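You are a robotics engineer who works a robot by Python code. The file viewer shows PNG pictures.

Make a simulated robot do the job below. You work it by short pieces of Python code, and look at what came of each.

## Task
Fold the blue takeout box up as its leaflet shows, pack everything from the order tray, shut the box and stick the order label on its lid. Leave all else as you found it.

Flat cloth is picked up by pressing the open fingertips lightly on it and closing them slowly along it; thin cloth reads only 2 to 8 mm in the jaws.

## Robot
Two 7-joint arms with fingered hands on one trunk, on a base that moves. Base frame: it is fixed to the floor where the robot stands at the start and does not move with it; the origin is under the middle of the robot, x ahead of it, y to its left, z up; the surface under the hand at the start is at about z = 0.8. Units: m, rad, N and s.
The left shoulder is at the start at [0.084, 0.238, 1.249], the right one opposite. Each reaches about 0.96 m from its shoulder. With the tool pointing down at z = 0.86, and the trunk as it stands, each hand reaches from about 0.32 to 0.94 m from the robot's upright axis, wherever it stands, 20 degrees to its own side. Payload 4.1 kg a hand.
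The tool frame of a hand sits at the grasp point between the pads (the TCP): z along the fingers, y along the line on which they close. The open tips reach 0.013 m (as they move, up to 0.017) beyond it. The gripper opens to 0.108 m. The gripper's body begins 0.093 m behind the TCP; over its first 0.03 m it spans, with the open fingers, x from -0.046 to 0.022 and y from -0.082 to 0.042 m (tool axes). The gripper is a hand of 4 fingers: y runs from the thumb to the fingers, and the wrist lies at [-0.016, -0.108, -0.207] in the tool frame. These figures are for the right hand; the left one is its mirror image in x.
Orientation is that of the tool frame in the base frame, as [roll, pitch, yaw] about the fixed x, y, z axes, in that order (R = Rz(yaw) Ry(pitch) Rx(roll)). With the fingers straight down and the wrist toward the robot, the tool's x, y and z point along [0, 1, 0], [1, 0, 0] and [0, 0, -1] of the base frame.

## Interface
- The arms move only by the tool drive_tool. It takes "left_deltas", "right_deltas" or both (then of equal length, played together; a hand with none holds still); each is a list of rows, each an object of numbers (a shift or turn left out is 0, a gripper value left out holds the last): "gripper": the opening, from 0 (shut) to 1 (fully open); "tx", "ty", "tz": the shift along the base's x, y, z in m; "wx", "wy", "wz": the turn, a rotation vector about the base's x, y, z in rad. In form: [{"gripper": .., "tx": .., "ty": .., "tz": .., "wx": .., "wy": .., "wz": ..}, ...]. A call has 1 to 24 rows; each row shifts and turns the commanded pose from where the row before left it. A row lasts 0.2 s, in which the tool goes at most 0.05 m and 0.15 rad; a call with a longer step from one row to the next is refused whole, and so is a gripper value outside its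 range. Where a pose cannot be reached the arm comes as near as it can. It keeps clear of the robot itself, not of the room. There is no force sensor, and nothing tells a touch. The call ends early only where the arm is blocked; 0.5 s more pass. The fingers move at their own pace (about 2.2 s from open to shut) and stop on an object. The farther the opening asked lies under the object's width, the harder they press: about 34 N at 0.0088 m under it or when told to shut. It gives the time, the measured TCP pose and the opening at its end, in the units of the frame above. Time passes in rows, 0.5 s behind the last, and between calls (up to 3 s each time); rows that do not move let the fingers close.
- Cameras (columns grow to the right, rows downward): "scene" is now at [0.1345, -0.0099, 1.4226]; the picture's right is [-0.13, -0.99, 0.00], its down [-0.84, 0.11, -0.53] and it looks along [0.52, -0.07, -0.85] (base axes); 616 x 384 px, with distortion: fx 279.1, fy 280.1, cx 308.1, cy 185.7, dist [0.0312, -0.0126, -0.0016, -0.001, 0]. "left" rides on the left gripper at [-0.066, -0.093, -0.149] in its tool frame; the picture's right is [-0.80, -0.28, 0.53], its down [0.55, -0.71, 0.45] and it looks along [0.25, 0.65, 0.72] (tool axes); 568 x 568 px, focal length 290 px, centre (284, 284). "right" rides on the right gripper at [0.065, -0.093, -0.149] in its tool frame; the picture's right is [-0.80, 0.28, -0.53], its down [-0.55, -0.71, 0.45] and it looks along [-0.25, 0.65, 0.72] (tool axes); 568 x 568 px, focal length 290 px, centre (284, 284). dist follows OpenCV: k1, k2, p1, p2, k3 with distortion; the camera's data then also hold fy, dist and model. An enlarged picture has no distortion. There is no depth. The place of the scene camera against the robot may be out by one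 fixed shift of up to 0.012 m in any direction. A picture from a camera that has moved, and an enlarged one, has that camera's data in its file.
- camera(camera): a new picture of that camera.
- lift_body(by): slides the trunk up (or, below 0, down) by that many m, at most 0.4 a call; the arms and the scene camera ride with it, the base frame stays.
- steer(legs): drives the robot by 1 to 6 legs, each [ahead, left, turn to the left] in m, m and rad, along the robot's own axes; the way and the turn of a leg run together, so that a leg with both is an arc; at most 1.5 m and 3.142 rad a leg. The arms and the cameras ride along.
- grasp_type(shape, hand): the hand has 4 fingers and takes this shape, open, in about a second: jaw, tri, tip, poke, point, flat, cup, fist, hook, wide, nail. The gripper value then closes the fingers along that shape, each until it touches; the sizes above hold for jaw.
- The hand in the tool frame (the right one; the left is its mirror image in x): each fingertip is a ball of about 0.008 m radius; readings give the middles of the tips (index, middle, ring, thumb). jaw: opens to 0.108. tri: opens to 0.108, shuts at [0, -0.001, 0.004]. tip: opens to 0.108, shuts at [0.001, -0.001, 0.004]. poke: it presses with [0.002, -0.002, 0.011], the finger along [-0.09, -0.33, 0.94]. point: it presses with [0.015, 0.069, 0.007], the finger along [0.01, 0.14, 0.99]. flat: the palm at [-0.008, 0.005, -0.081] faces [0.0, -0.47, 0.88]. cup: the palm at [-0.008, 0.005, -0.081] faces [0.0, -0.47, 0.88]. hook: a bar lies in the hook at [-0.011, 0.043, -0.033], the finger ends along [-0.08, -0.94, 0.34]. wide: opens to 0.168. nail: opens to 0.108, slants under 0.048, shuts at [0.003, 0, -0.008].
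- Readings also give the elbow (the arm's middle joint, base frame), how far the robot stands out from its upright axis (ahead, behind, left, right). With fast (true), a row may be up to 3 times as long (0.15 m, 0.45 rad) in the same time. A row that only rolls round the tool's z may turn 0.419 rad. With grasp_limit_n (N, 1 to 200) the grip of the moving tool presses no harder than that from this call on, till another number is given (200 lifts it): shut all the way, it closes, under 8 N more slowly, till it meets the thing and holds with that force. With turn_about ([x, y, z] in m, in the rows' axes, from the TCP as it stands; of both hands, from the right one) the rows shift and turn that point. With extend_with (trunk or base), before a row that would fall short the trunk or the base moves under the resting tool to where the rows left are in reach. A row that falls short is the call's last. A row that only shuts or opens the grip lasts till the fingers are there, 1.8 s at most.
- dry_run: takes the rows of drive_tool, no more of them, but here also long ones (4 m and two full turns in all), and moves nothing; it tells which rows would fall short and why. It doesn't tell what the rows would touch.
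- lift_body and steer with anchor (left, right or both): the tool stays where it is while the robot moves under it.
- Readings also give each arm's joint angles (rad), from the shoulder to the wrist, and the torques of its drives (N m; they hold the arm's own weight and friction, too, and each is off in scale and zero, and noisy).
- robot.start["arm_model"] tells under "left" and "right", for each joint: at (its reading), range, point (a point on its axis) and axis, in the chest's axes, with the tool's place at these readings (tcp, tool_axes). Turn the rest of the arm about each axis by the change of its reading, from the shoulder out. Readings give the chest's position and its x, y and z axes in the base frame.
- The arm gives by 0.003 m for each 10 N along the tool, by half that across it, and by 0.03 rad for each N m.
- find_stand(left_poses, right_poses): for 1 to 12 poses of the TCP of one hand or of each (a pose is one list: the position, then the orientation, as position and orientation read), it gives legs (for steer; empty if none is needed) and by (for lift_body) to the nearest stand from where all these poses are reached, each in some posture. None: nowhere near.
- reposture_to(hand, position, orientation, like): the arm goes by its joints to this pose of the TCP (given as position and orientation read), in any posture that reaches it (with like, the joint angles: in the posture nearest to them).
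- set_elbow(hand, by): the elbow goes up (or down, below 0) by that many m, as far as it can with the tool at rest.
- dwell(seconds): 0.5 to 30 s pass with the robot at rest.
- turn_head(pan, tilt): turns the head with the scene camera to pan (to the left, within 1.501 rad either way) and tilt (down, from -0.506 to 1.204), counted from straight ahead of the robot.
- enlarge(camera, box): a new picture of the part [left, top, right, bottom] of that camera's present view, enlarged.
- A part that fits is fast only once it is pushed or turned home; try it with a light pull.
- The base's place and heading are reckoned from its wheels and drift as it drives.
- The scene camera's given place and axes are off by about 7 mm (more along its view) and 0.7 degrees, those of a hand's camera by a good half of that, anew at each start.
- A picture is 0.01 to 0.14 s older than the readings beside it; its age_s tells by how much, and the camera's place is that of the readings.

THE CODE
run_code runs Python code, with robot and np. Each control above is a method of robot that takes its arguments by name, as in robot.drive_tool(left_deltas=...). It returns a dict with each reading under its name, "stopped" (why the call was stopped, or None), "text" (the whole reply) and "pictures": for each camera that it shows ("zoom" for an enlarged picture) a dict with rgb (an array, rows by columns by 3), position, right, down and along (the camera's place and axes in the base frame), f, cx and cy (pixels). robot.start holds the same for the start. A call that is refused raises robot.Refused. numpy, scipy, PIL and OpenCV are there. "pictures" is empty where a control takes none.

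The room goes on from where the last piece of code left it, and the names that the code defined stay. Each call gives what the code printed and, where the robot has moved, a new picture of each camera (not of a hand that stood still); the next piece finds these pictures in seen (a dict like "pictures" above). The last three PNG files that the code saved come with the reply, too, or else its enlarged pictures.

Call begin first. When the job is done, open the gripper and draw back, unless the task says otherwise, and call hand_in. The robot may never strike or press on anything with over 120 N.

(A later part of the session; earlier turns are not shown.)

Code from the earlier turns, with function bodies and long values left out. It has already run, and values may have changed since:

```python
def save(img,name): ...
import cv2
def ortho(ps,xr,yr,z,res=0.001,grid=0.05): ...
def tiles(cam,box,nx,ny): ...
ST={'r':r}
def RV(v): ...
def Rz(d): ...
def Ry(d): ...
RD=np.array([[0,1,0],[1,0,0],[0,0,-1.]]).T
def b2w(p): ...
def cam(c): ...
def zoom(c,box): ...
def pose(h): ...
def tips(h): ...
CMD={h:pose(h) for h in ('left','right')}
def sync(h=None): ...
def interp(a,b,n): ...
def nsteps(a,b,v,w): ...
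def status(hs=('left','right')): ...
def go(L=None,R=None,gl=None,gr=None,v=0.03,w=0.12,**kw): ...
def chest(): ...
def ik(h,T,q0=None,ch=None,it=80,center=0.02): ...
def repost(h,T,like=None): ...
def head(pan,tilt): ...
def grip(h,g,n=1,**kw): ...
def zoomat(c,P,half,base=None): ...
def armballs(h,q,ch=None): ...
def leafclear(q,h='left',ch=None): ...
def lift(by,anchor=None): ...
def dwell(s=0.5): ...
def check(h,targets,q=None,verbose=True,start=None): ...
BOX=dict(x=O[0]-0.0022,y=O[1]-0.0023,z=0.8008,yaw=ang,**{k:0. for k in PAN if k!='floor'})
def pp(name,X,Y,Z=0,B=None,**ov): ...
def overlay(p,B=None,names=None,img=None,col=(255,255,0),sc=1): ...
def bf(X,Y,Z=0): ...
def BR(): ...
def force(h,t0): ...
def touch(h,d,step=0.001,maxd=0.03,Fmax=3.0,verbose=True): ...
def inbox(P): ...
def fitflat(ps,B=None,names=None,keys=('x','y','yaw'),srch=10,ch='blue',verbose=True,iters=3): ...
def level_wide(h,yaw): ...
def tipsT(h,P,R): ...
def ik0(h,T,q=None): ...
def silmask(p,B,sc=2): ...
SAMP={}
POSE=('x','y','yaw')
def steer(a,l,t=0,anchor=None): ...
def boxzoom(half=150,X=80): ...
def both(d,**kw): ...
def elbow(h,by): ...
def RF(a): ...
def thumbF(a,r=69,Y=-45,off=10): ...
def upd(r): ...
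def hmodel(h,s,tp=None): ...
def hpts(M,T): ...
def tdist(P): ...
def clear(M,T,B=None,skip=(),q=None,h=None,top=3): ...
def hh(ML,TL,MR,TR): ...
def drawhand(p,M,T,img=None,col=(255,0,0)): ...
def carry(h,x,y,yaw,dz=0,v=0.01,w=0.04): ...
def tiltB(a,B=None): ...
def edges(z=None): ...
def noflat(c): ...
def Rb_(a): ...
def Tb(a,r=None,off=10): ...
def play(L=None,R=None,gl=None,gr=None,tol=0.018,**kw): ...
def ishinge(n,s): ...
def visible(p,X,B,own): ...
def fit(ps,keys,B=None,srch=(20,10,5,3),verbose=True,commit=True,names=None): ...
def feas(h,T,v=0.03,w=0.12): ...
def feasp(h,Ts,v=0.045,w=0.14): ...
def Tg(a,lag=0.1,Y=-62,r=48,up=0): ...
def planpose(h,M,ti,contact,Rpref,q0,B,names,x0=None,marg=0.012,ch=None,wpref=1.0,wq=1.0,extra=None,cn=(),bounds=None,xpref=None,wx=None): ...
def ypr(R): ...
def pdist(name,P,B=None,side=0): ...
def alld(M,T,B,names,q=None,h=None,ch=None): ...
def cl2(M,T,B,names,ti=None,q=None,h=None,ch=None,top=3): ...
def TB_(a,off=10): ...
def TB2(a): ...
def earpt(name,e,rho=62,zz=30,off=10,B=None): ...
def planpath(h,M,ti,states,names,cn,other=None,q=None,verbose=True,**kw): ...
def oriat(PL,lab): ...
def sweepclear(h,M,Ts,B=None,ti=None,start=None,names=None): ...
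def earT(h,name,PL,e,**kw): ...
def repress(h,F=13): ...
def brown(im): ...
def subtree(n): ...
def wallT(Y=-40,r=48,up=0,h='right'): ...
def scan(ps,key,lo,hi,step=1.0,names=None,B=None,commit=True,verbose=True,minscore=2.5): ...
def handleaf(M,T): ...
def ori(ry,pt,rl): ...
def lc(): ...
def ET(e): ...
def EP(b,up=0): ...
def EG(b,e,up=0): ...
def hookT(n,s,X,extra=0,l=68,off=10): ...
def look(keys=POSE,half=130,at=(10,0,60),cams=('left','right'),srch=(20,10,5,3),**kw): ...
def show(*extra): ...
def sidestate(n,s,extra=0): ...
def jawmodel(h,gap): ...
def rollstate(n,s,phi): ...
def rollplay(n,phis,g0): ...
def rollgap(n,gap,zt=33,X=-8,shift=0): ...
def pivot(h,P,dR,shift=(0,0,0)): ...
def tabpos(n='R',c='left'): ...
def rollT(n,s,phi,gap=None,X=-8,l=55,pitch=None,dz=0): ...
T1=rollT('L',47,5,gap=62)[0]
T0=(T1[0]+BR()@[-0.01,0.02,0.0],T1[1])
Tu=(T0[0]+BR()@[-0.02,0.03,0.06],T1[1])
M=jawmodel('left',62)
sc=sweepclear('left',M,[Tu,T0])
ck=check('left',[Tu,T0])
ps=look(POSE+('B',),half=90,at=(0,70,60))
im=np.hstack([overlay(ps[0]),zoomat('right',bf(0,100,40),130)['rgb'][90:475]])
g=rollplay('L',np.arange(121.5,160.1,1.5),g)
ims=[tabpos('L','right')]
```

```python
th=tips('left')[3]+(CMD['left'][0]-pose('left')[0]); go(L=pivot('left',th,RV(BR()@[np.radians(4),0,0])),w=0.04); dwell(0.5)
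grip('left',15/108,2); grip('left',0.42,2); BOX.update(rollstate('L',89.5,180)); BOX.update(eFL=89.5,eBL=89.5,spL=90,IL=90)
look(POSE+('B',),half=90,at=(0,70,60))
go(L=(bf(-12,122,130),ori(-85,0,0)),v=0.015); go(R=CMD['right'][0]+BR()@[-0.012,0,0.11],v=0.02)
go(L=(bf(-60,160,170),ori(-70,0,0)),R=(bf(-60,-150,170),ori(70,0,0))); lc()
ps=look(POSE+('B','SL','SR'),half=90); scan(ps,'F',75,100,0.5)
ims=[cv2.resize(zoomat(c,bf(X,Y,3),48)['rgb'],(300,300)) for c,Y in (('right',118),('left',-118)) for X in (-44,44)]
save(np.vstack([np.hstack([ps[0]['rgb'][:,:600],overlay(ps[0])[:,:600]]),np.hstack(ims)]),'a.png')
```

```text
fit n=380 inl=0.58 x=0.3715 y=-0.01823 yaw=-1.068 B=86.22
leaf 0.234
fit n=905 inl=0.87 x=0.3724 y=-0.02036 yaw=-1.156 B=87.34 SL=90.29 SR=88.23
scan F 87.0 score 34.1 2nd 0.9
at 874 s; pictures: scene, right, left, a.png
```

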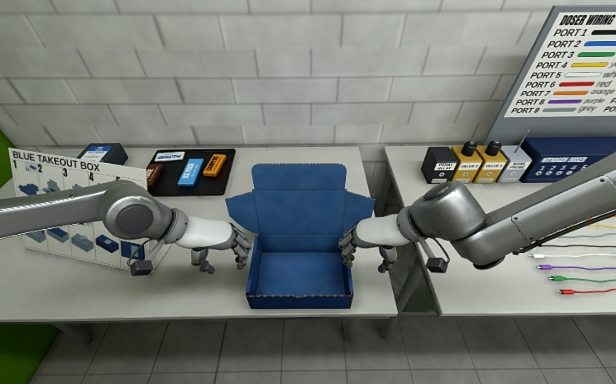

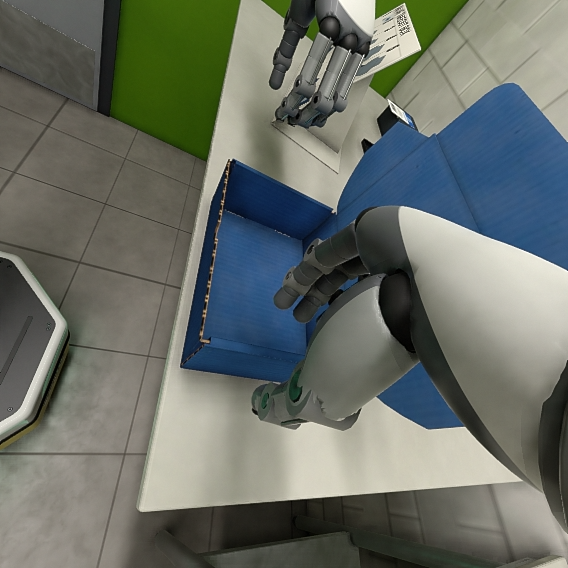

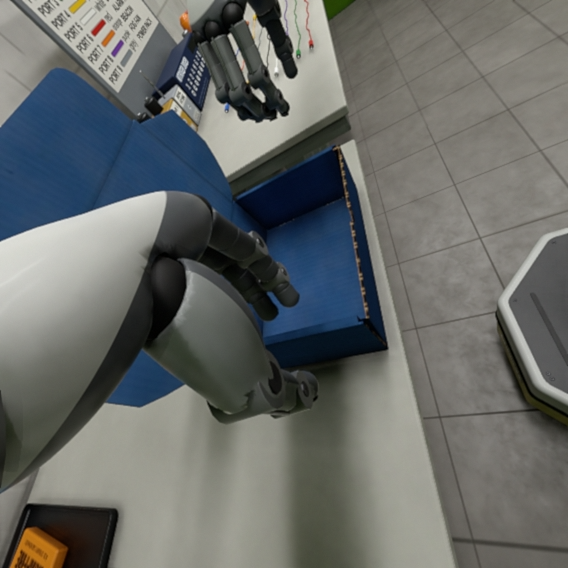

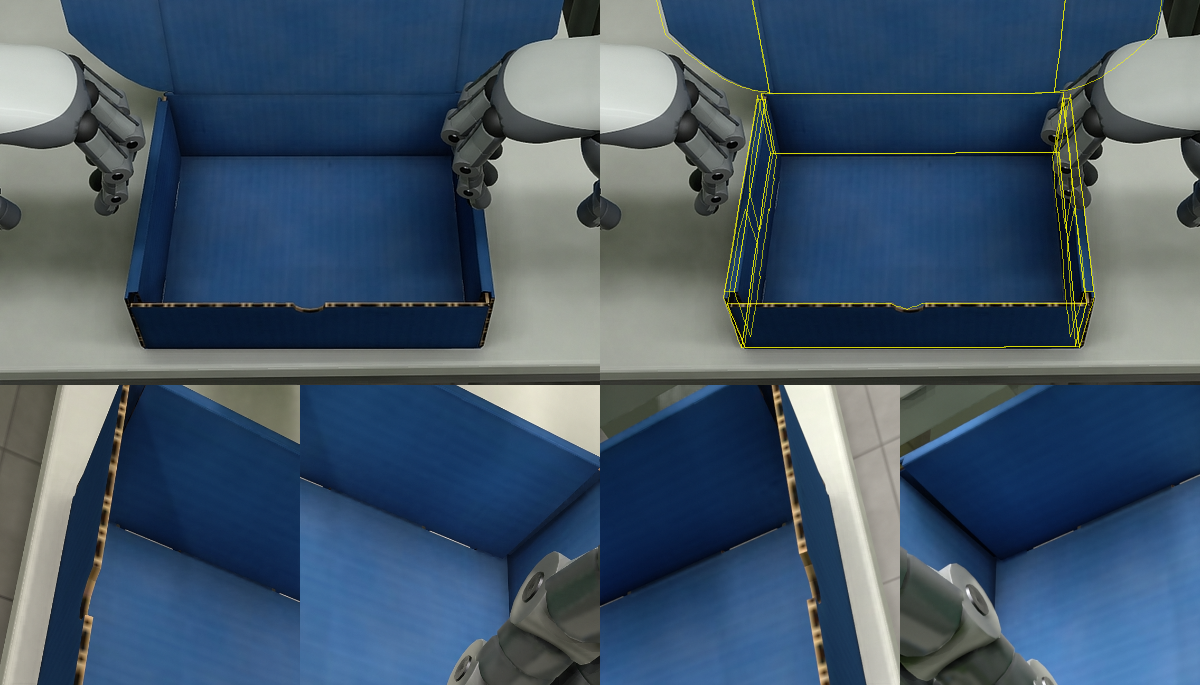

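```python
both([0,0,0.1]); lift(0.02)
go(L=([0.25,0.25,1.25],Rz(-30)@RD),R=([0.25,-0.2,1.25],Rz(60)@RD)); status()
ps=[zoomat('scene',[0.84,0.45,0.81],75)]; save(ortho(ps,(0.66,1.02),(0.22,0.95),0.82,res=0.0007),'a.png')
def chest_at(u,v,hd,z): return (np.array([u+0.005,v,z]),Rz(hd))
LIDP=np.vstack([np.array([pp(n,*s[:2]*1000) for s in SAMP[n][0]]) for n in ('lid','tuck','dL','dR')])
def ptsclear(h,q,ch,Pts): return min(np.linalg.norm(Pts-c,axis=1).min()-r for c,r in armballs(h,q,ch))
for u,v,hd,zc in ((0.12,0.45,0,1.3),(0.12,0.40,25,1.3),(0.12,0.35,35,1.3),(0.12,0.3,30,1.35),(0.12,0.45,25,1.25),(0.10,0.5,30,1.3)):
    ch=chest_at(u,v,hd,zc); o=[]
    for P,yaw in (([0.86,0.32,0.82],80),([0.83,0.41,0.82],85),([0.78,0.55,0.82],85),([0.91,0.52,0.82],10)):
        q,ep,er,Pj=ik('right',(P,Rz(yaw)@RD),[1.3,0.6,-1.9,1.2,0.3,0.3,0.9],ch=ch,center=0.002)
        o.append('q4 %.2f ep %.3f leaf %.2f lid %.2f'%(q[3],ep,leafclear(q,'right',ch),ptsclear('right',q,ch,LIDP)))
    print(u,v,hd,zc,' | '.join(o))
```

```text
DRY: left hand would fall short: row 5, 6, 7 (row 5: joint 3, 7 at its end (1 is at the shoulder); short by 0.027 m and 0.105 rad; another posture of the arm reaches the last pose; with extend_with the robot looks for a place from which the rows are in reach)
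left fingertips at the last pose, as now bent (base frame): [[0.145, -0.248, 1.246], [0.152, -0.23, 1.246], [0.157, -0.214, 1.25], [0.092, -0.217, 1.247]]
right fingertips at the last pose, as now bent (base frame): [[0.206, -0.638, 1.245], [0.223, -0.644, 1.245], [0.24, -0.648, 1.25], [0.194, -0.706, 1.247]]
Traceback (most recent call last):
  File "code102", line 3, in <module>
    go(L=([0.25,0.25,1.25],Rz(-30)@RD),R=([0.25,-0.2,1.25],Rz(60)@RD)); status()
    ~~^^^^^^^^^^^^^^^^^^^^^^^^^^^^^^^^^^^^^^^^^^^^^^^^^^^^^^^^^^^^^^^^
  File "code11", line 62, in go
    return play(interp(CMD['left'],L,n) if L else None,interp(CMD['right'],R,n) if R else None,gl,gr,**kw)
  File "code48", line 11, in play
    if 'fall short' in d: print('DRY:',d[:600]); raise RuntimeError('would fall short; nothing moved in this call')
                                                 ^^^^^^^^^^^^^^^^^^^^^^^^^^^^^^^^^^^^^^^^^^^^^^^^^^^^^^^^^^^^^^^^^^
RuntimeError: would fall short; nothing moved in this call
at 877 s; pictures: scene, right, left
```

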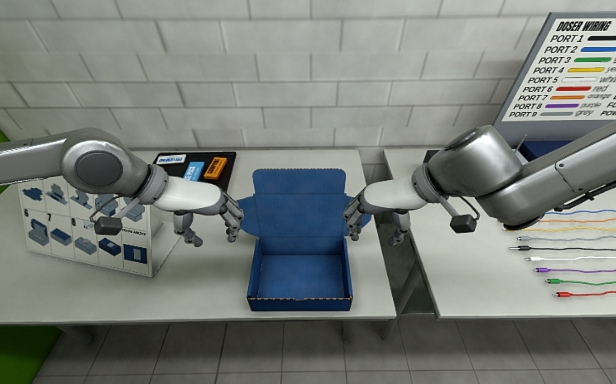

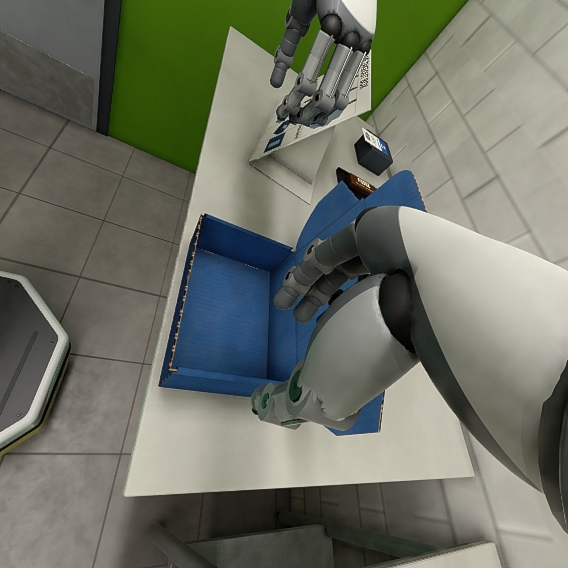

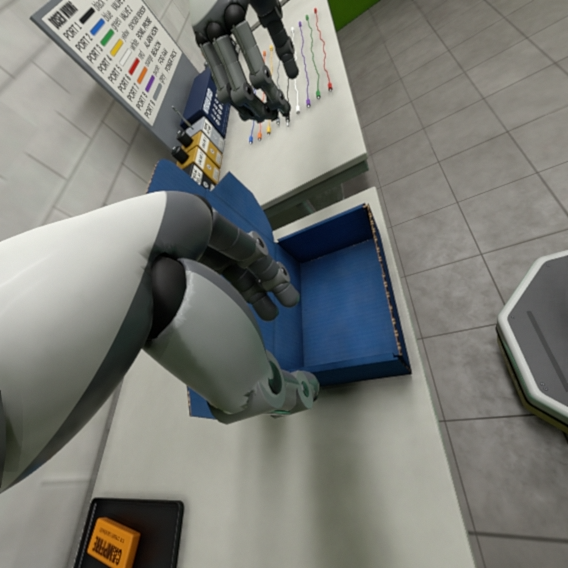

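```python
go(L=CMD['left'][0]+[0,0.06,0.17],R=CMD['right'][0]+[0,0,0.16]); status()
Tp=([0.30,0.22,1.27],Rz(-45)@RD); q,ep,er,P=ik('left',Tp,[1.04,1.06,-0.55,2.17,1.07,-1.75,1.08]); print(np.round(q,2),ep,P[3])
repost('left',Tp,q); status()
ps=[zoomat('scene',[0.84,0.45,0.81],75)]; save(ortho(ps,(0.66,1.02),(0.22,0.95),0.82,res=0.0007),'a.png')
def chest_at(u,v,hd,z): return (np.array([u+0.005,v,z]),Rz(hd))
LIDP=np.vstack([np.array([pp(n,*s[:2]*1000) for s in SAMP[n][0]]) for n in ('lid','tuck','dL','dR')])
def ptsclear(h,q,ch,Pts): return min(np.linalg.norm(Pts-c,axis=1).min()-r for c,r in armballs(h,q,ch))
for u,v,hd,zc in ((0.12,0.45,0,1.3),(0.12,0.40,25,1.3),(0.12,0.35,35,1.3),(0.12,0.3,30,1.35),(0.12,0.45,25,1.25),(0.10,0.5,30,1.3)):
    ch=chest_at(u,v,hd,zc); o=[]
    for P,yaw in (([0.86,0.32,0.82],80),([0.83,0.41,0.82],85),([0.78,0.55,0.82],85),([0.91,0.52,0.82],10)):
        q,ep,er,Pj=ik('right',(P,Rz(yaw)@RD),[1.3,0.6,-1.9,1.2,0.3,0.3,0.9],ch=ch,center=0.002)
        o.append('q4 %.2f ep %.3f leaf %.2f lid %.2f'%(q[3],ep,leafclear(q,'right',ch),ptsclear('right',q,ch,LIDP)))
    print(u,v,hd,zc,' | '.join(o))
```

```text
left p [0.3136 0.2047 1.2594] err [-1.   1.5  0.8] rot [0. 0. 0.] gap 0.0445 elb [0.07 0.55 1.43] q [1.148, 1.574, -0.955, 2.019, -1.028, 1.056, 2.559]
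right p [ 0.3067 -0.1692  1.2485] err [-2.3 -0.6 -1.4] rot [ 0.1 -0.1 -0. ] gap 0.0526 elb [ 0.09 -0.51  1.62] q [2.382, 1.307, -2.229, 2.452, 1.977, -0.382, 0.017]
[ 0.63  1.28 -0.03  2.48  1.65 -1.49  0.45] 0.00635342149478853 [0.0815 0.5529 1.2962]
left p [0.3006 0.2202 1.2694] err [ 0.6  0.2 -0.6] rot [-0.  -0.   0.1] gap 0.0445 elb [-0.03  0.44  1.65] q [-0.084, 2.487, 0.215, 2.429, 2.372, -0.323, -0.087]
right p [ 0.3087 -0.1691  1.249 ] err [-0.4 -0.4 -0.9] rot [ 0.1  0.  -0. ] gap 0.0526 elb [ 0.1  -0.52  1.62] q [2.381, 1.309, -2.225, 2.45, 1.979, -0.386, 0.014]
0.12 0.45 0 1.3 q4 0.57 ep 0.000 leaf 0.18 lid 0.06 | q4 0.74 ep 0.000 leaf 0.15 lid 0.09 | q4 0.88 ep 0.000 leaf 0.10 lid 0.15 | q4 0.67 ep 0.000 leaf 0.04 lid 0.14
0.12 0.4 25 1.3 q4 1.26 ep 0.000 leaf 0.25 lid 0.11 | q4 1.34 ep 0.000 leaf 0.21 lid 0.13 | q4 1.41 ep 0.000 leaf 0.14 lid 0.16 | q4 1.26 ep 0.000 leaf 0.12 lid 0.09
0.12 0.35 35 1.3 q4 1.41 ep 0.000 leaf 0.26 lid 0.12 | q4 1.47 ep 0.000 leaf 0.21 lid 0.13 | q4 1.50 ep 0.000 leaf 0.14 lid 0.15 | q4 1.33 ep 0.000 leaf 0.14 lid 0.09
0.12 0.3 30 1.35 q4 1.20 ep 0.000 leaf 0.26 lid 0.13 | q4 1.20 ep 0.000 leaf 0.21 lid 0.14 | q4 1.16 ep 0.000 leaf 0.14 lid 0.16 | q4 0.89 ep 0.000 leaf 0.11 lid 0.09
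0.12 0.45 25 1.25 q4 1.34 ep 0.000 leaf 0.21 lid 0.10 | q4 1.45 ep 0.000 leaf 0.20 lid 0.12 | q4 1.59 ep 0.000 leaf 0.14 lid 0.16 | q4 1.49 ep 0.000 leaf 0.12 lid 0.10
0.1 0.5 30 1.3 q4 1.16 ep 0.000 leaf 0.20 lid 0.13 | q4 1.33 ep 0.000 leaf 0.19 lid 0.16 | q4 1.53 ep 0.000 leaf 0.14 lid 0.20 | q4 1.44 ep 0.000 leaf 0.10 lid 0.13
at 884 s; pictures: scene, right, left, a.png
```

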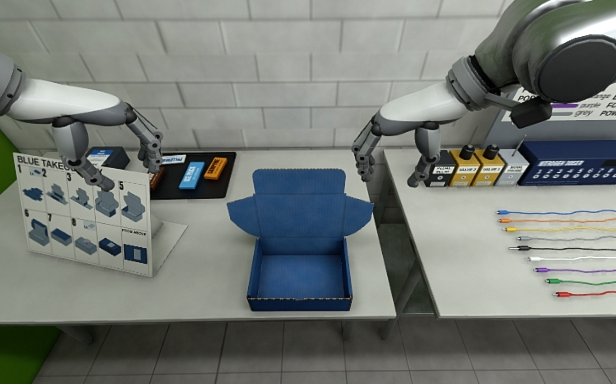

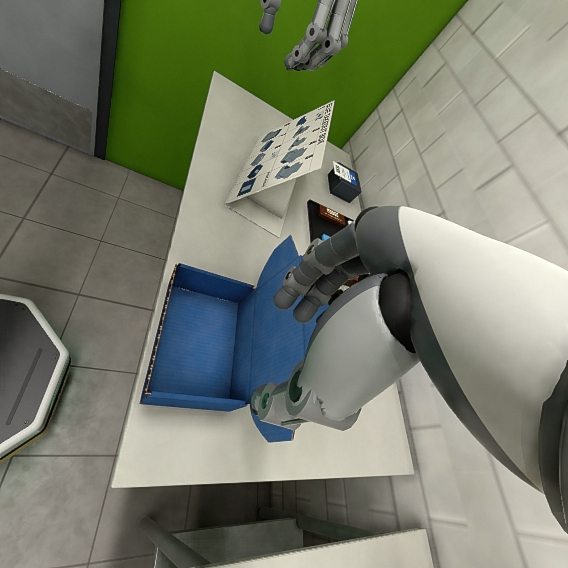

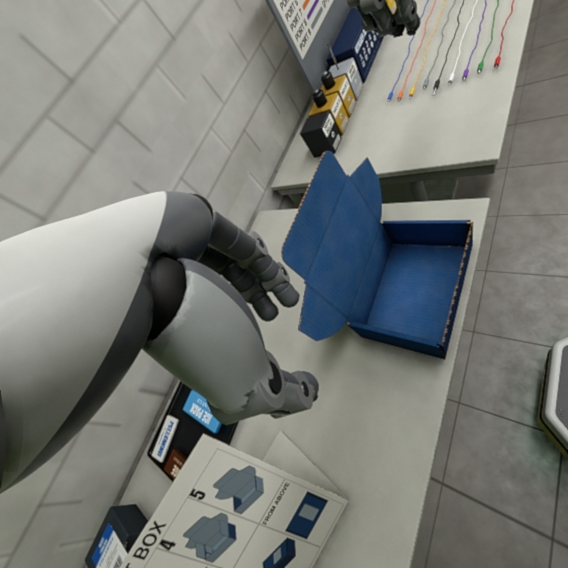

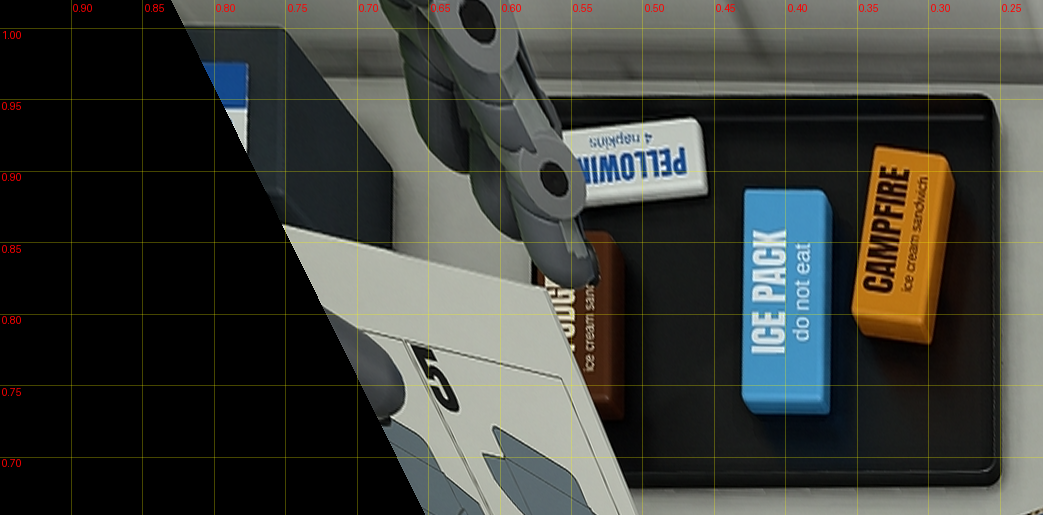

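```python
def basepose():
    x,y,hd=ST['r']['robot x, y, heading']; p=b2w([x,y,0]); return p[0],p[1],hd-0.185
def goto(u,v,hd,order='auto'):
    hd=np.radians(hd)
    for k in range(2):
        U,V,H=basepose()
        if abs(hd-H)>0.03:
            upd(robot.steer(legs=[[0,0,float(hd-H)]])); U,V,H=basepose()
        d=Rz(-np.degrees(H))@np.array([u-U,v-V,0])
        if np.linalg.norm(d)>0.02:
            r=upd(robot.steer(legs=[[float(d[0]),float(d[1]),0]]))
            if r['stopped']: print('STOPPED',r['stopped']); sync(); raise RuntimeError('base stopped')
    dwell(); sync(); print('base',np.round(basepose(),3))
goto(-0.05,0.36,0); goto(0.10,0.36,28); head(-0.3,0.8); dwell(); status()
T=tiles('scene',[200,90,420,250],2,2); save(ortho(T,(0.64,1.02),(0.22,0.85),0.82,res=0.0006),'a.png'); TRAY1=T
```

```text
base [-0.055  0.361 -0.01 ]
base [0.103 0.362 0.486]
left p [0.3821 0.8041 1.2695] err [-1.   1.5  0.2] rot [-0.  -0.1  0. ] gap 0.0445 elb [-0.01  0.83  1.65] q [-0.084, 2.489, 0.216, 2.428, 2.374, -0.325, -0.087]
right p [0.5749 0.4644 1.2492] err [-1.4 -0.5  1.4] rot [-0.  -0.1  0.2] gap 0.0526 elb [0.55 0.06 1.62] q [2.381, 1.309, -2.227, 2.45, 1.979, -0.384, 0.016]
at 894 s; pictures: scene, right, left, a.png
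```

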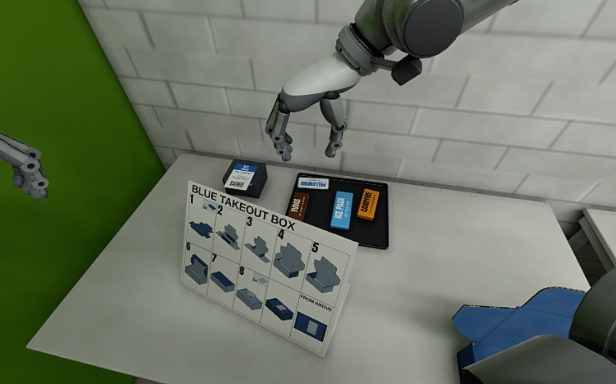

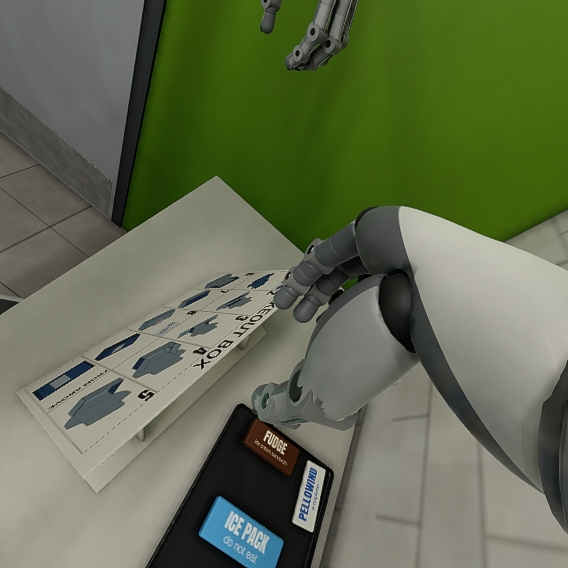

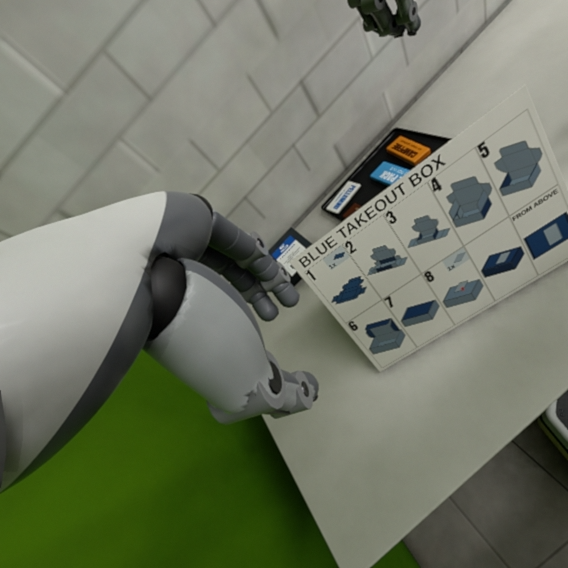

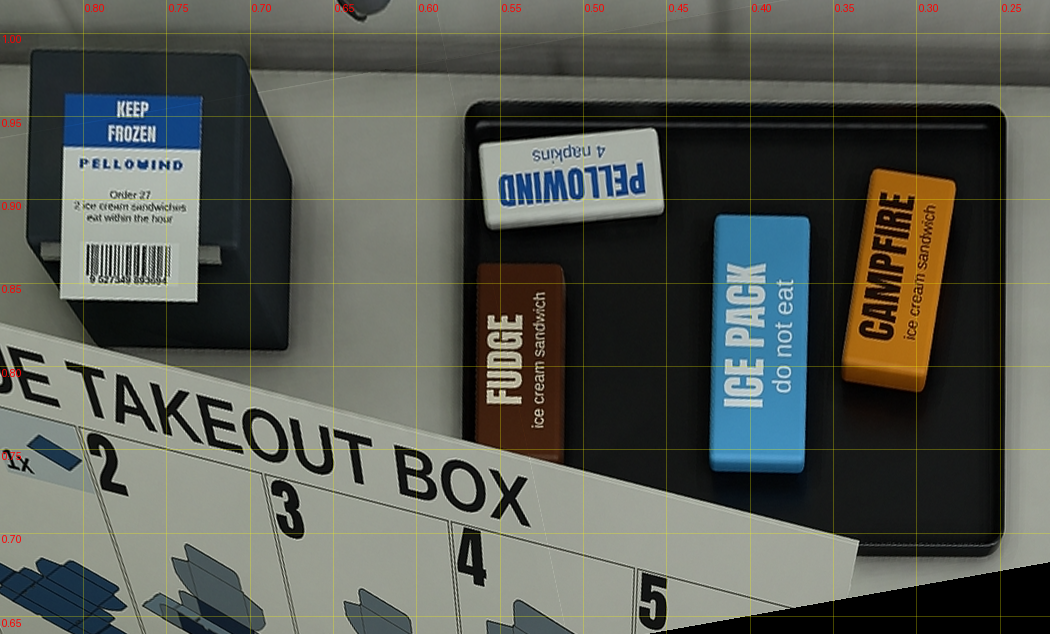

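```python
def rc():
    q=ST['r']['right_joint angles']; a=leafclear(q,'right'); b=ptsclear('right',q,None,LIDP); print('leaf %.3f lid %.3f'%(a,b))
    if min(a,b)<0.03: raise RuntimeError('near')
grip('right',0.75); go(R=([0.78,0.38,1.22],Rz(85)@RD)); rc(); go(R=([0.82,0.36,1.08],Rz(80)@RD)); rc(); go(R=([0.84,0.33,0.98],Rz(70)@Ry(8)@RD)); rc(); dwell(); status(['right'])
V1=tiles('right',[0,0,400,568],2,3); p1=cam('right')
go(R=([0.88,0.45,0.98],Rz(70)@Ry(8)@RD)); rc(); dwell(); V2=tiles('right',[0,0,400,568],2,3); p2=cam('right')
save(np.hstack([ortho(V,(0.68,0.98),(0.24,0.6),0.822,res=0.0006,grid=0.02) for V in (V1,V2)]),'a.png')
save(ortho(TRAY1,(0.68,0.98),(0.24,0.6),0.822,res=0.0006,grid=0.02),'b.png')
```

```text
leaf 0.311 lid 0.268
leaf 0.237 lid 0.251
leaf 0.207 lid 0.248
right p [0.8399 0.3297 0.979 ] err [-0.1 -0.3 -1. ] rot [ 0.  -0.1  0.1] gap 0.0806 elb [0.65 0.11 1.46] q [1.703, 1.124, -2.349, 1.709, 2.18, -0.185, -0.386]
leaf 0.216 lid 0.242
at 904 s; pictures: scene, right, a.png, b.png
```

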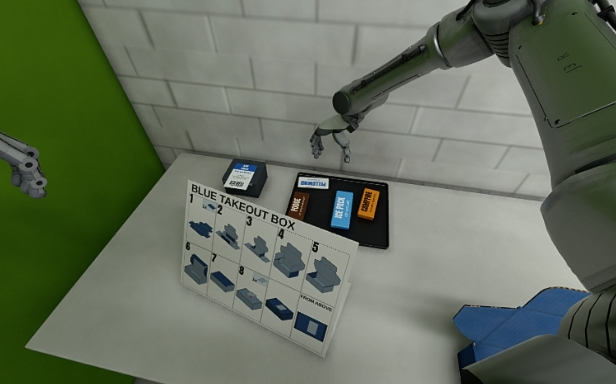

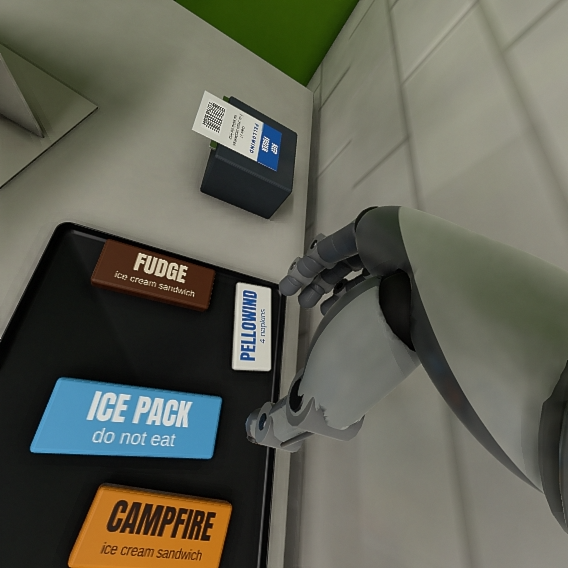

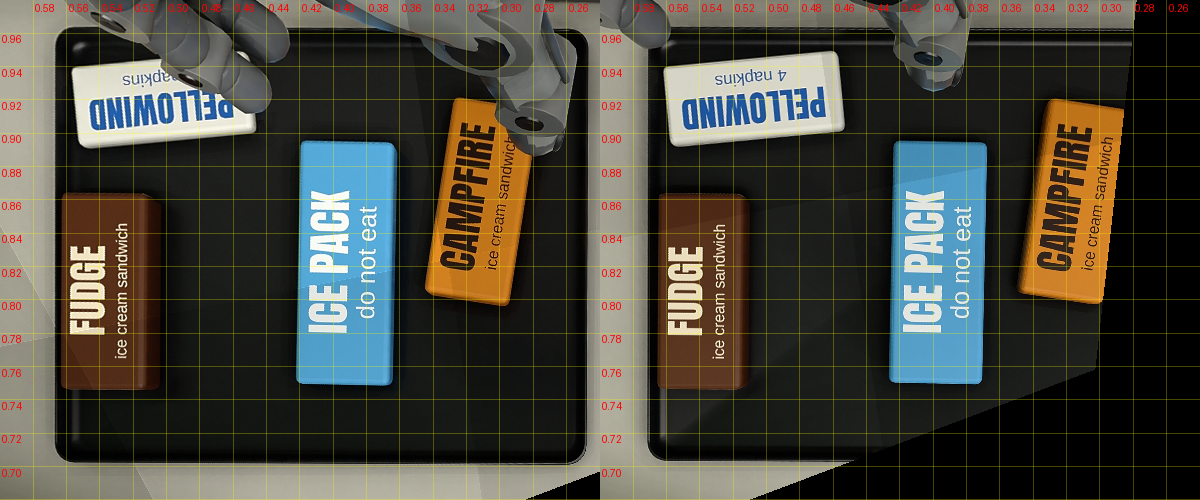

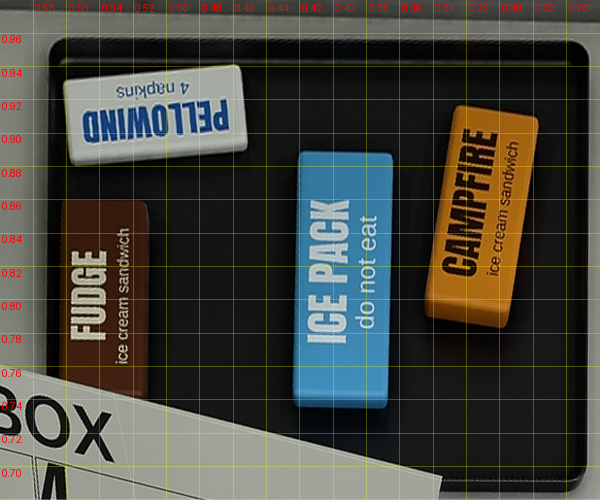

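```python
status()
ps=cam('scene'); pr=cam('right')
save(ps['rgb'],'a_scene.png'); save(pr['rgb'],'a_right.png')
```

```text
left p [0.3841 0.8041 1.2708] err [0.9 1.5 1.5] rot [-0.  -0.1  0. ] gap 0.0445 elb [-0.02  0.83  1.65] q [-0.072, 2.484, 0.215, 2.429, 2.377, -0.333, -0.086]
right p [0.8808 0.4499 0.9787] err [ 0.8 -0.1 -1.3] rot [-0.1 -0.1  0.1] gap 0.0806 elb [0.67 0.2  1.43] q [1.642, 0.887, -2.189, 1.426, 2.231, -0.321, -0.318]
at 904 s; pictures: a_scene.png, a_right.png
```

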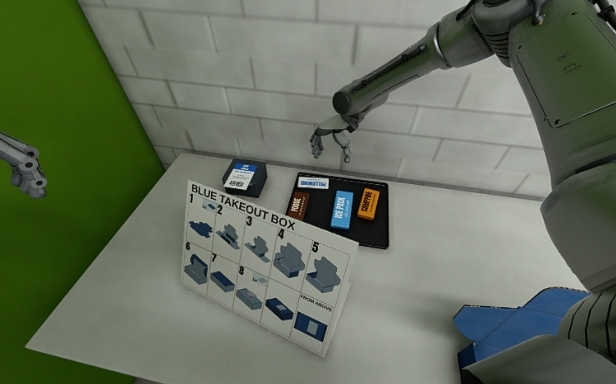

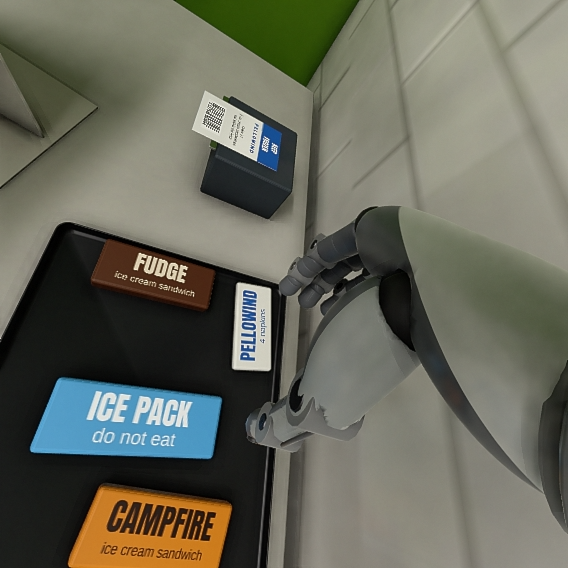

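```python
z1=zoom('scene',[170,170,370,370]); save(z1['rgb'],'leaf.png')
z2=zoom('scene',[180,235,300,345]); save(z2['rgb'],'leaf2.png')
z3=zoom('right',[180,80,310,230]); save(z3['rgb'],'lab.png')
print(z1['rgb'].shape, list(z1.keys()))
```

```text
(385, 616, 3) ['position', 'right', 'down', 'along', 'f', 'cx', 'cy', 'age_s', 'rgb', 'cam', 'R0', 'p0']
at 904 s; pictures: leaf.png, leaf2.png, lab.png
```

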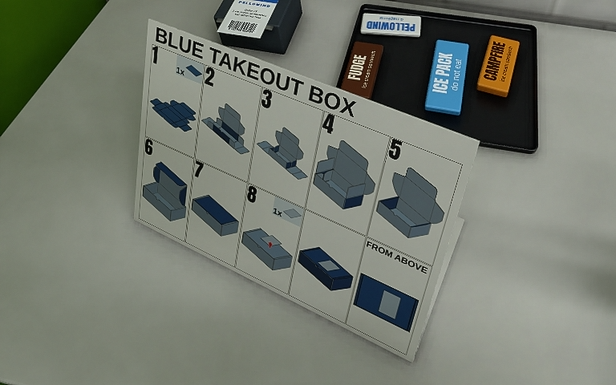

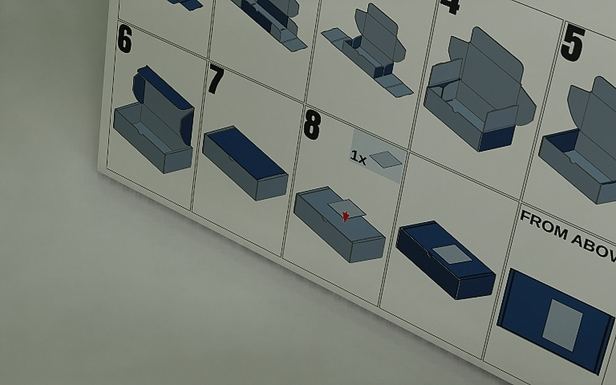

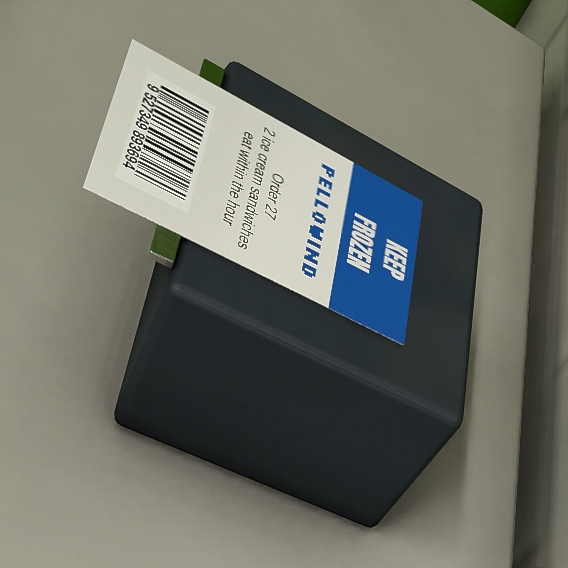

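```python
sync()
print(np.round(basepose(),3), chest())
for nm,P,yaw in (('camp',(0.859,0.312),81.5),('ice',(0.822,0.392),89),('fudge',(0.805,0.537),90),('nap',(0.92,0.508),5)):
    for pit in (0,-8,-15):
        R=Ry(pit)@Rz(yaw)@RD
        T1=(np.array([P[0],P[1],0.92]),R); T2=(np.array([P[0],P[1],0.815]),R)
        q=np.array(ST['r']['right_joint angles']); a=CMD['right']; w=[0,0,9]
        for T in (T1,T2):
            for S in interp(a,T,nsteps(a,T,0.03,0.15)):
                q,ep,er,PP=ik('right',S,q,it=30,center=0.002); w=[max(w[0],ep),max(w[1],er),min(w[2],leafclear(q,'right'))]
            a=T
        print(nm,pit,np.round(w,3),np.round(q,2),np.round(PP[3],2), feas('right',T2)[:100])
```

```text
[0.103 0.362 0.486] (array([0.1048, 0.3661, 1.3434]), array([[ 0.8828, -0.4697,  0.0033],
       [ 0.4697,  0.8828,  0.0019],
       [-0.0038, -0.0002,  1.    ]]))
camp 0 [0.   0.   0.22] [ 0.82  1.02 -1.28  1.22  2.05 -0.57 -1.01] [0.62 0.06 1.22] ok
camp -8 [0.    0.    0.213] [ 0.85  1.08 -1.43  1.38  1.91 -0.32 -0.89] [0.62 0.04 1.24] ok
camp -15 [0.    0.    0.203] [ 1.14  1.06 -2.01  1.48  1.86  0.12 -0.66] [0.65 0.08 1.3 ] ok
ice 0 [0.    0.    0.195] [ 0.93  0.95 -1.43  1.31  1.99 -0.51 -0.93] [0.64 0.09 1.23] ok
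ice -8 [0.    0.    0.176] [ 1.03  0.99 -1.7   1.46  1.78 -0.21 -0.68] [0.65 0.09 1.26] ok
ice -15 [0.    0.    0.162] [ 1.33  0.87 -2.25  1.52  2.15  0.2  -0.83] [0.67 0.17 1.32] ok
fudge 0 [0.    0.    0.148] [ 1.06  0.68 -1.53  1.18  1.86 -0.46 -0.68] [0.65 0.2  1.22] ok
fudge -8 [0.    0.    0.129] [ 1.34  0.63 -2.15  1.32  1.88  0.03 -0.37] [0.66 0.26 1.29] ok
fudge -15 [0.    0.    0.115] [ 1.47  0.51 -2.39  1.35  2.39  0.23 -0.73] [0.66 0.31 1.32] ok
nap 0 [0.023 0.2   0.127] [ 1.12  0.55 -1.86  0.99  0.71 -0.71  1.8 ] [0.64 0.26 1.21] ok
nap -8 [ 0.078  0.467 -0.014] [ 1.05  0.05 -2.54  0.06  2.26 -0.46  1.26] [0.54 0.38 1.13] ok
nap -15 [ 0.087  0.584 -0.015] [ 0.93  0.07 -0.79  0.06 -0.34 -0.49  1.59] [0.54 0.38 1.13] ok
at 904 s; pictures: scene
```

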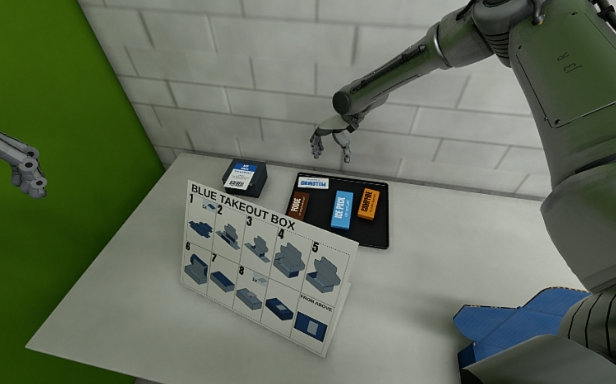

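```python
R=Rz(81.5)@RD
go(R=(np.array([0.855,0.312,0.93]),R),gr=0.6); rc(); dwell()
p3=cam('right')
o=ortho([p3],(0.70,0.99),(0.22,0.60),0.822,res=0.0005,grid=0.02); save(o,'o3.png')
status(); print(np.round(tips('right'),3))
```

```text
leaf 0.239 lid 0.182
left p [0.384  0.8015 1.27  ] err [-0.1 -2.5 -0.8] rot [ 0.   0.1 -0. ] gap 0.0445 elb [-0.02  0.83  1.65] q [-0.079, 2.489, 0.215, 2.429, 2.379, -0.325, -0.091]
right p [0.852  0.3098 0.9306] err [-3.  -2.2  0.6] rot [ 0.  -0.1 -0.3] gap 0.0648 elb [0.64 0.04 1.36] q [1.243, 1.236, -1.761, 1.515, 2.335, -0.429, -0.974]
[[0.85  0.35  0.926]
 [0.869 0.348 0.926]
 [0.885 0.346 0.93 ]
 [0.85  0.27  0.928]]
at 907 s; pictures: scene, right, o3.png
```

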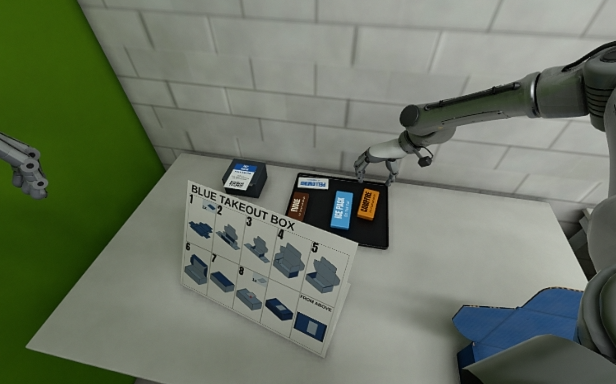

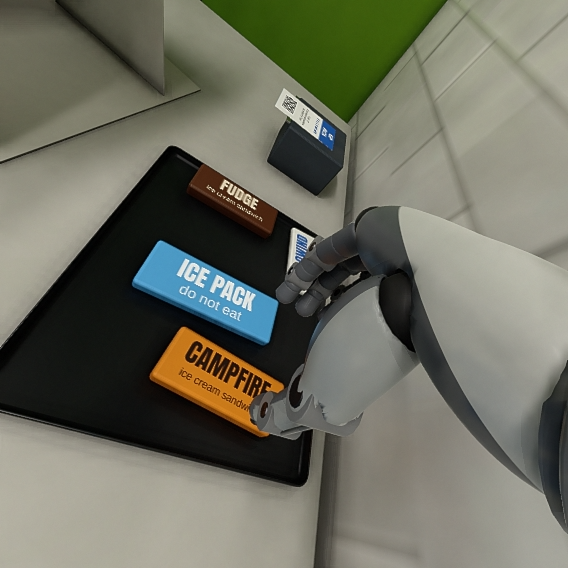

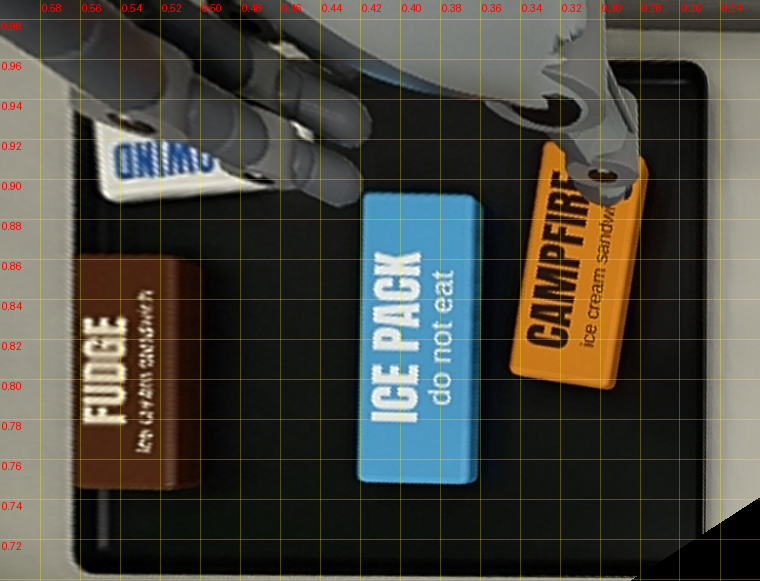

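```python
def gray(a): return cv2.cvtColor(a,cv2.COLOR_RGB2GRAY).astype(np.float32)
def zmatch(pa,pb,xr,yr,zs):
    out=[]
    for z in zs:
        a=gray(ortho([pa],xr,yr,z,res=0.0005,grid=0)); b=gray(ortho([pb],(xr[0]-0.004,xr[1]+0.004),(yr[0]-0.004,yr[1]+0.004),z,res=0.0005,grid=0))
        m=cv2.matchTemplate(b,a,cv2.TM_CCOEFF_NORMED); _,mx,_,loc=cv2.minMaxLoc(m)
        out.append((round(z,4),round(mx,3),(8-loc[1])*0.5,(8-loc[0])*0.5))
    return out
for nm,xr,yr in (('camp',(0.815,0.88),(0.305,0.335)),('ice',(0.77,0.875),(0.375,0.415)),('fudge',(0.76,0.85),(0.52,0.555))):
    print(nm)
    for pa in (p1,p2): print(zmatch(pa,p3,xr,yr,np.arange(0.816,0.836,0.003)))
print(p1['position'],p2['position'],p3['position'])
```

```text
camp
[(np.float64(0.816), 0.986, -1.5, 2.0), (np.float64(0.819), 0.983, -1.5, 1.0), (np.float64(0.822), 0.982, -1.5, 0.5), (np.float64(0.825), 0.975, -1.5, -0.5), (np.float64(0.828), 0.972, -1.5, -1.0), (np.float64(0.831), 0.961, -1.5, -2.0), (np.float64(0.834), 0.954, -1.5, -2.5)]
[(np.float64(0.816), 0.973, -0.5, 2.0), (np.float64(0.819), 0.98, -0.5, 0.5), (np.float64(0.822), 0.99, -1.0, -1.5), (np.float64(0.825), 0.976, -1.5, -3.5), (np.float64(0.828), 0.821, -1.5, -4.0), (np.float64(0.831), 0.559, -1.5, -4.0), (np.float64(0.834), 0.352, -1.5, -4.0)]
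ice
[(np.float64(0.816), 0.97, -1.0, 1.0), (np.float64(0.819), 0.976, -1.0, 0.0), (np.float64(0.822), 0.974, -1.0, -1.0), (np.float64(0.825), 0.966, -1.0, -2.0), (np.float64(0.828), 0.963, -1.0, -2.5), (np.float64(0.831), 0.955, -1.0, -3.5), (np.float64(0.834), 0.906, -0.5, -4.0)]
[(np.float64(0.816), 0.978, -0.5, 0.0), (np.float64(0.819), 0.98, -1.0, -2.0), (np.float64(0.822), 0.975, -1.0, -4.0), (np.float64(0.825), 0.711, -1.5, -4.0), (np.float64(0.828), 0.481, -1.5, -4.0), (np.float64(0.831), 0.358, -2.0, -4.0), (np.float64(0.834), 0.231, -2.0, -4.0)]
fudge
[(np.float64(0.816), 0.92, -1.0, 2.5), (np.float64(0.819), 0.925, -1.0, 1.0), (np.float64(0.822), 0.926, -1.0, 0.0), (np.float64(0.825), 0.924, -0.5, -1.5), (np.float64(0.828), 0.931, -0.5, -2.5), (np.float64(0.831), 0.939, -0.5, -3.5), (np.float64(0.834), 0.741, -0.5, -4.0)]
[(np.float64(0.816), 0.919, 0.0, 3.0), (np.float64(0.819), 0.917, 0.0, 1.0), (np.float64(0.822), 0.926, -0.5, -1.5), (np.float64(0.825), 0.918, -0.5, -4.0), (np.float64(0.828), 0.694, -1.0, -4.0), (np.float64(0.831), 0.368, -1.0, -4.0), (np.float64(0.834), 0.326, -1.5, -3.0)]
[0.7544 0.2852 1.1401] [0.7934 0.4061 1.1396] [0.7731 0.2296 1.0796]
at 907 s; pictures: none, as the robot has not moved
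```

```python
def fine(h,P,R=None,it=2):
    k=h[0].upper()
    for i in range(it):
        e=np.array(P)-pose(h)[0]
        if np.linalg.norm(e)<0.001: break
        go(**{k:CMD[h][0]+e})
    return np.round((pose(h)[0]-np.array(P))*1000,1)
R=Rz(81.5)@RD
go(R=(np.array([0.854,0.314,0.85]),R),gr=0.57); print(fine('right',[0.854,0.314,0.85])); rc()
go(R=CMD['right'][0]+[0,0,-0.02],v=0.01); print(np.round(tips('right'),4))
p=zoomat('right',np.array([0.857,0.314,0.82]),130); save(p['rgb'],'z.png')
```

```text
[0.2 0.7 0.9]
leaf 0.247 lid 0.138
[[0.8523 0.3519 0.8258]
 [0.8707 0.35   0.8257]
 [0.887  0.3478 0.8298]
 [0.8527 0.2742 0.8269]]
at 911 s; pictures: scene, right, z.png
```

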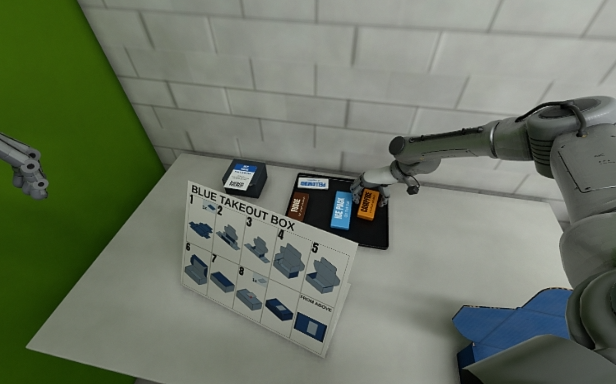

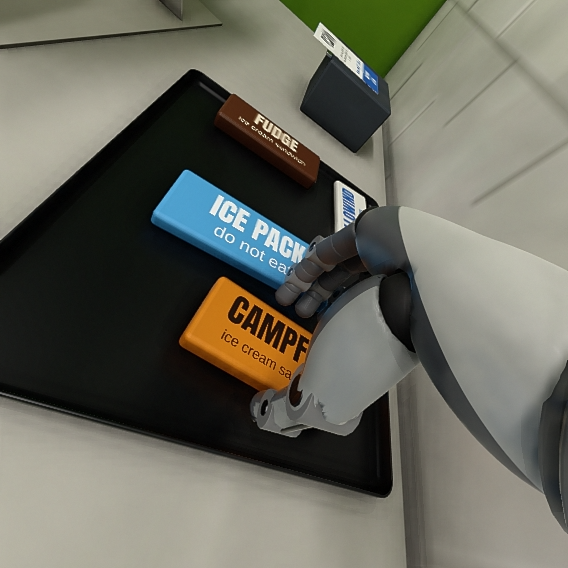

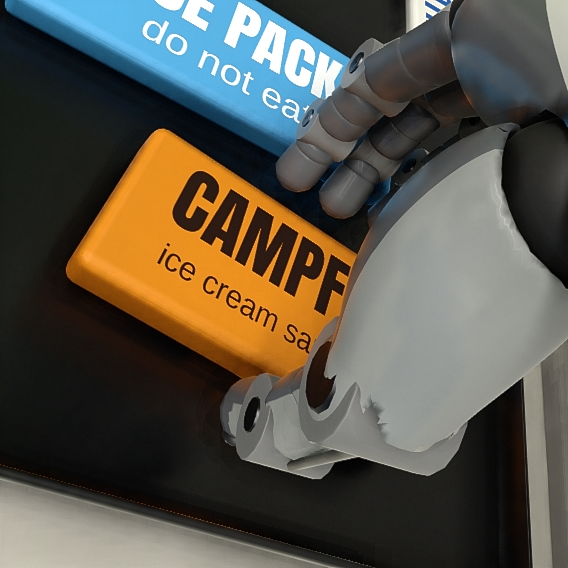

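```python
go(R=CMD['right'][0]+[0,0,-0.008],v=0.008)
print(touch('right',[0,0,-1],step=0.0015,maxd=0.012,Fmax=2.5))
status()
```

```text
0 e [-2.  -0.4  0.6] F [-0.8 -0.2  1.5] tipz [817.1 817.  821.1 818.2]
1 e [-1.9 -0.8 -0.6] F [ 0.4  0.4 -0.7] tipz [814.4 814.3 818.4 815.5]
2 e [-1.5 -1.3 -0.2] F [ 0.6  0.7 -1. ] tipz [813.3 813.2 817.3 814.4]
3 e [-1.8 -0.2  1.2] F [ 1.4  0.8 -4.2] tipz [813.2 813.1 817.3 814.3]
True
left p [0.3839 0.8017 1.27  ] err [-0.1 -2.4 -0.8] rot [0. 0. 0.] gap 0.0445 elb [-0.02  0.83  1.65] q [-0.08, 2.491, 0.213, 2.429, 2.379, -0.321, -0.091]
right p [0.854  0.3132 0.8174] err [-0.4  0.2  3. ] rot [-0.   0.  -0.1] gap 0.0618 elb [0.64 0.07 1.26] q [0.97, 1.044, -1.557, 1.234, 2.339, -0.461, -1.154]
at 913 s; pictures: scene, right
```

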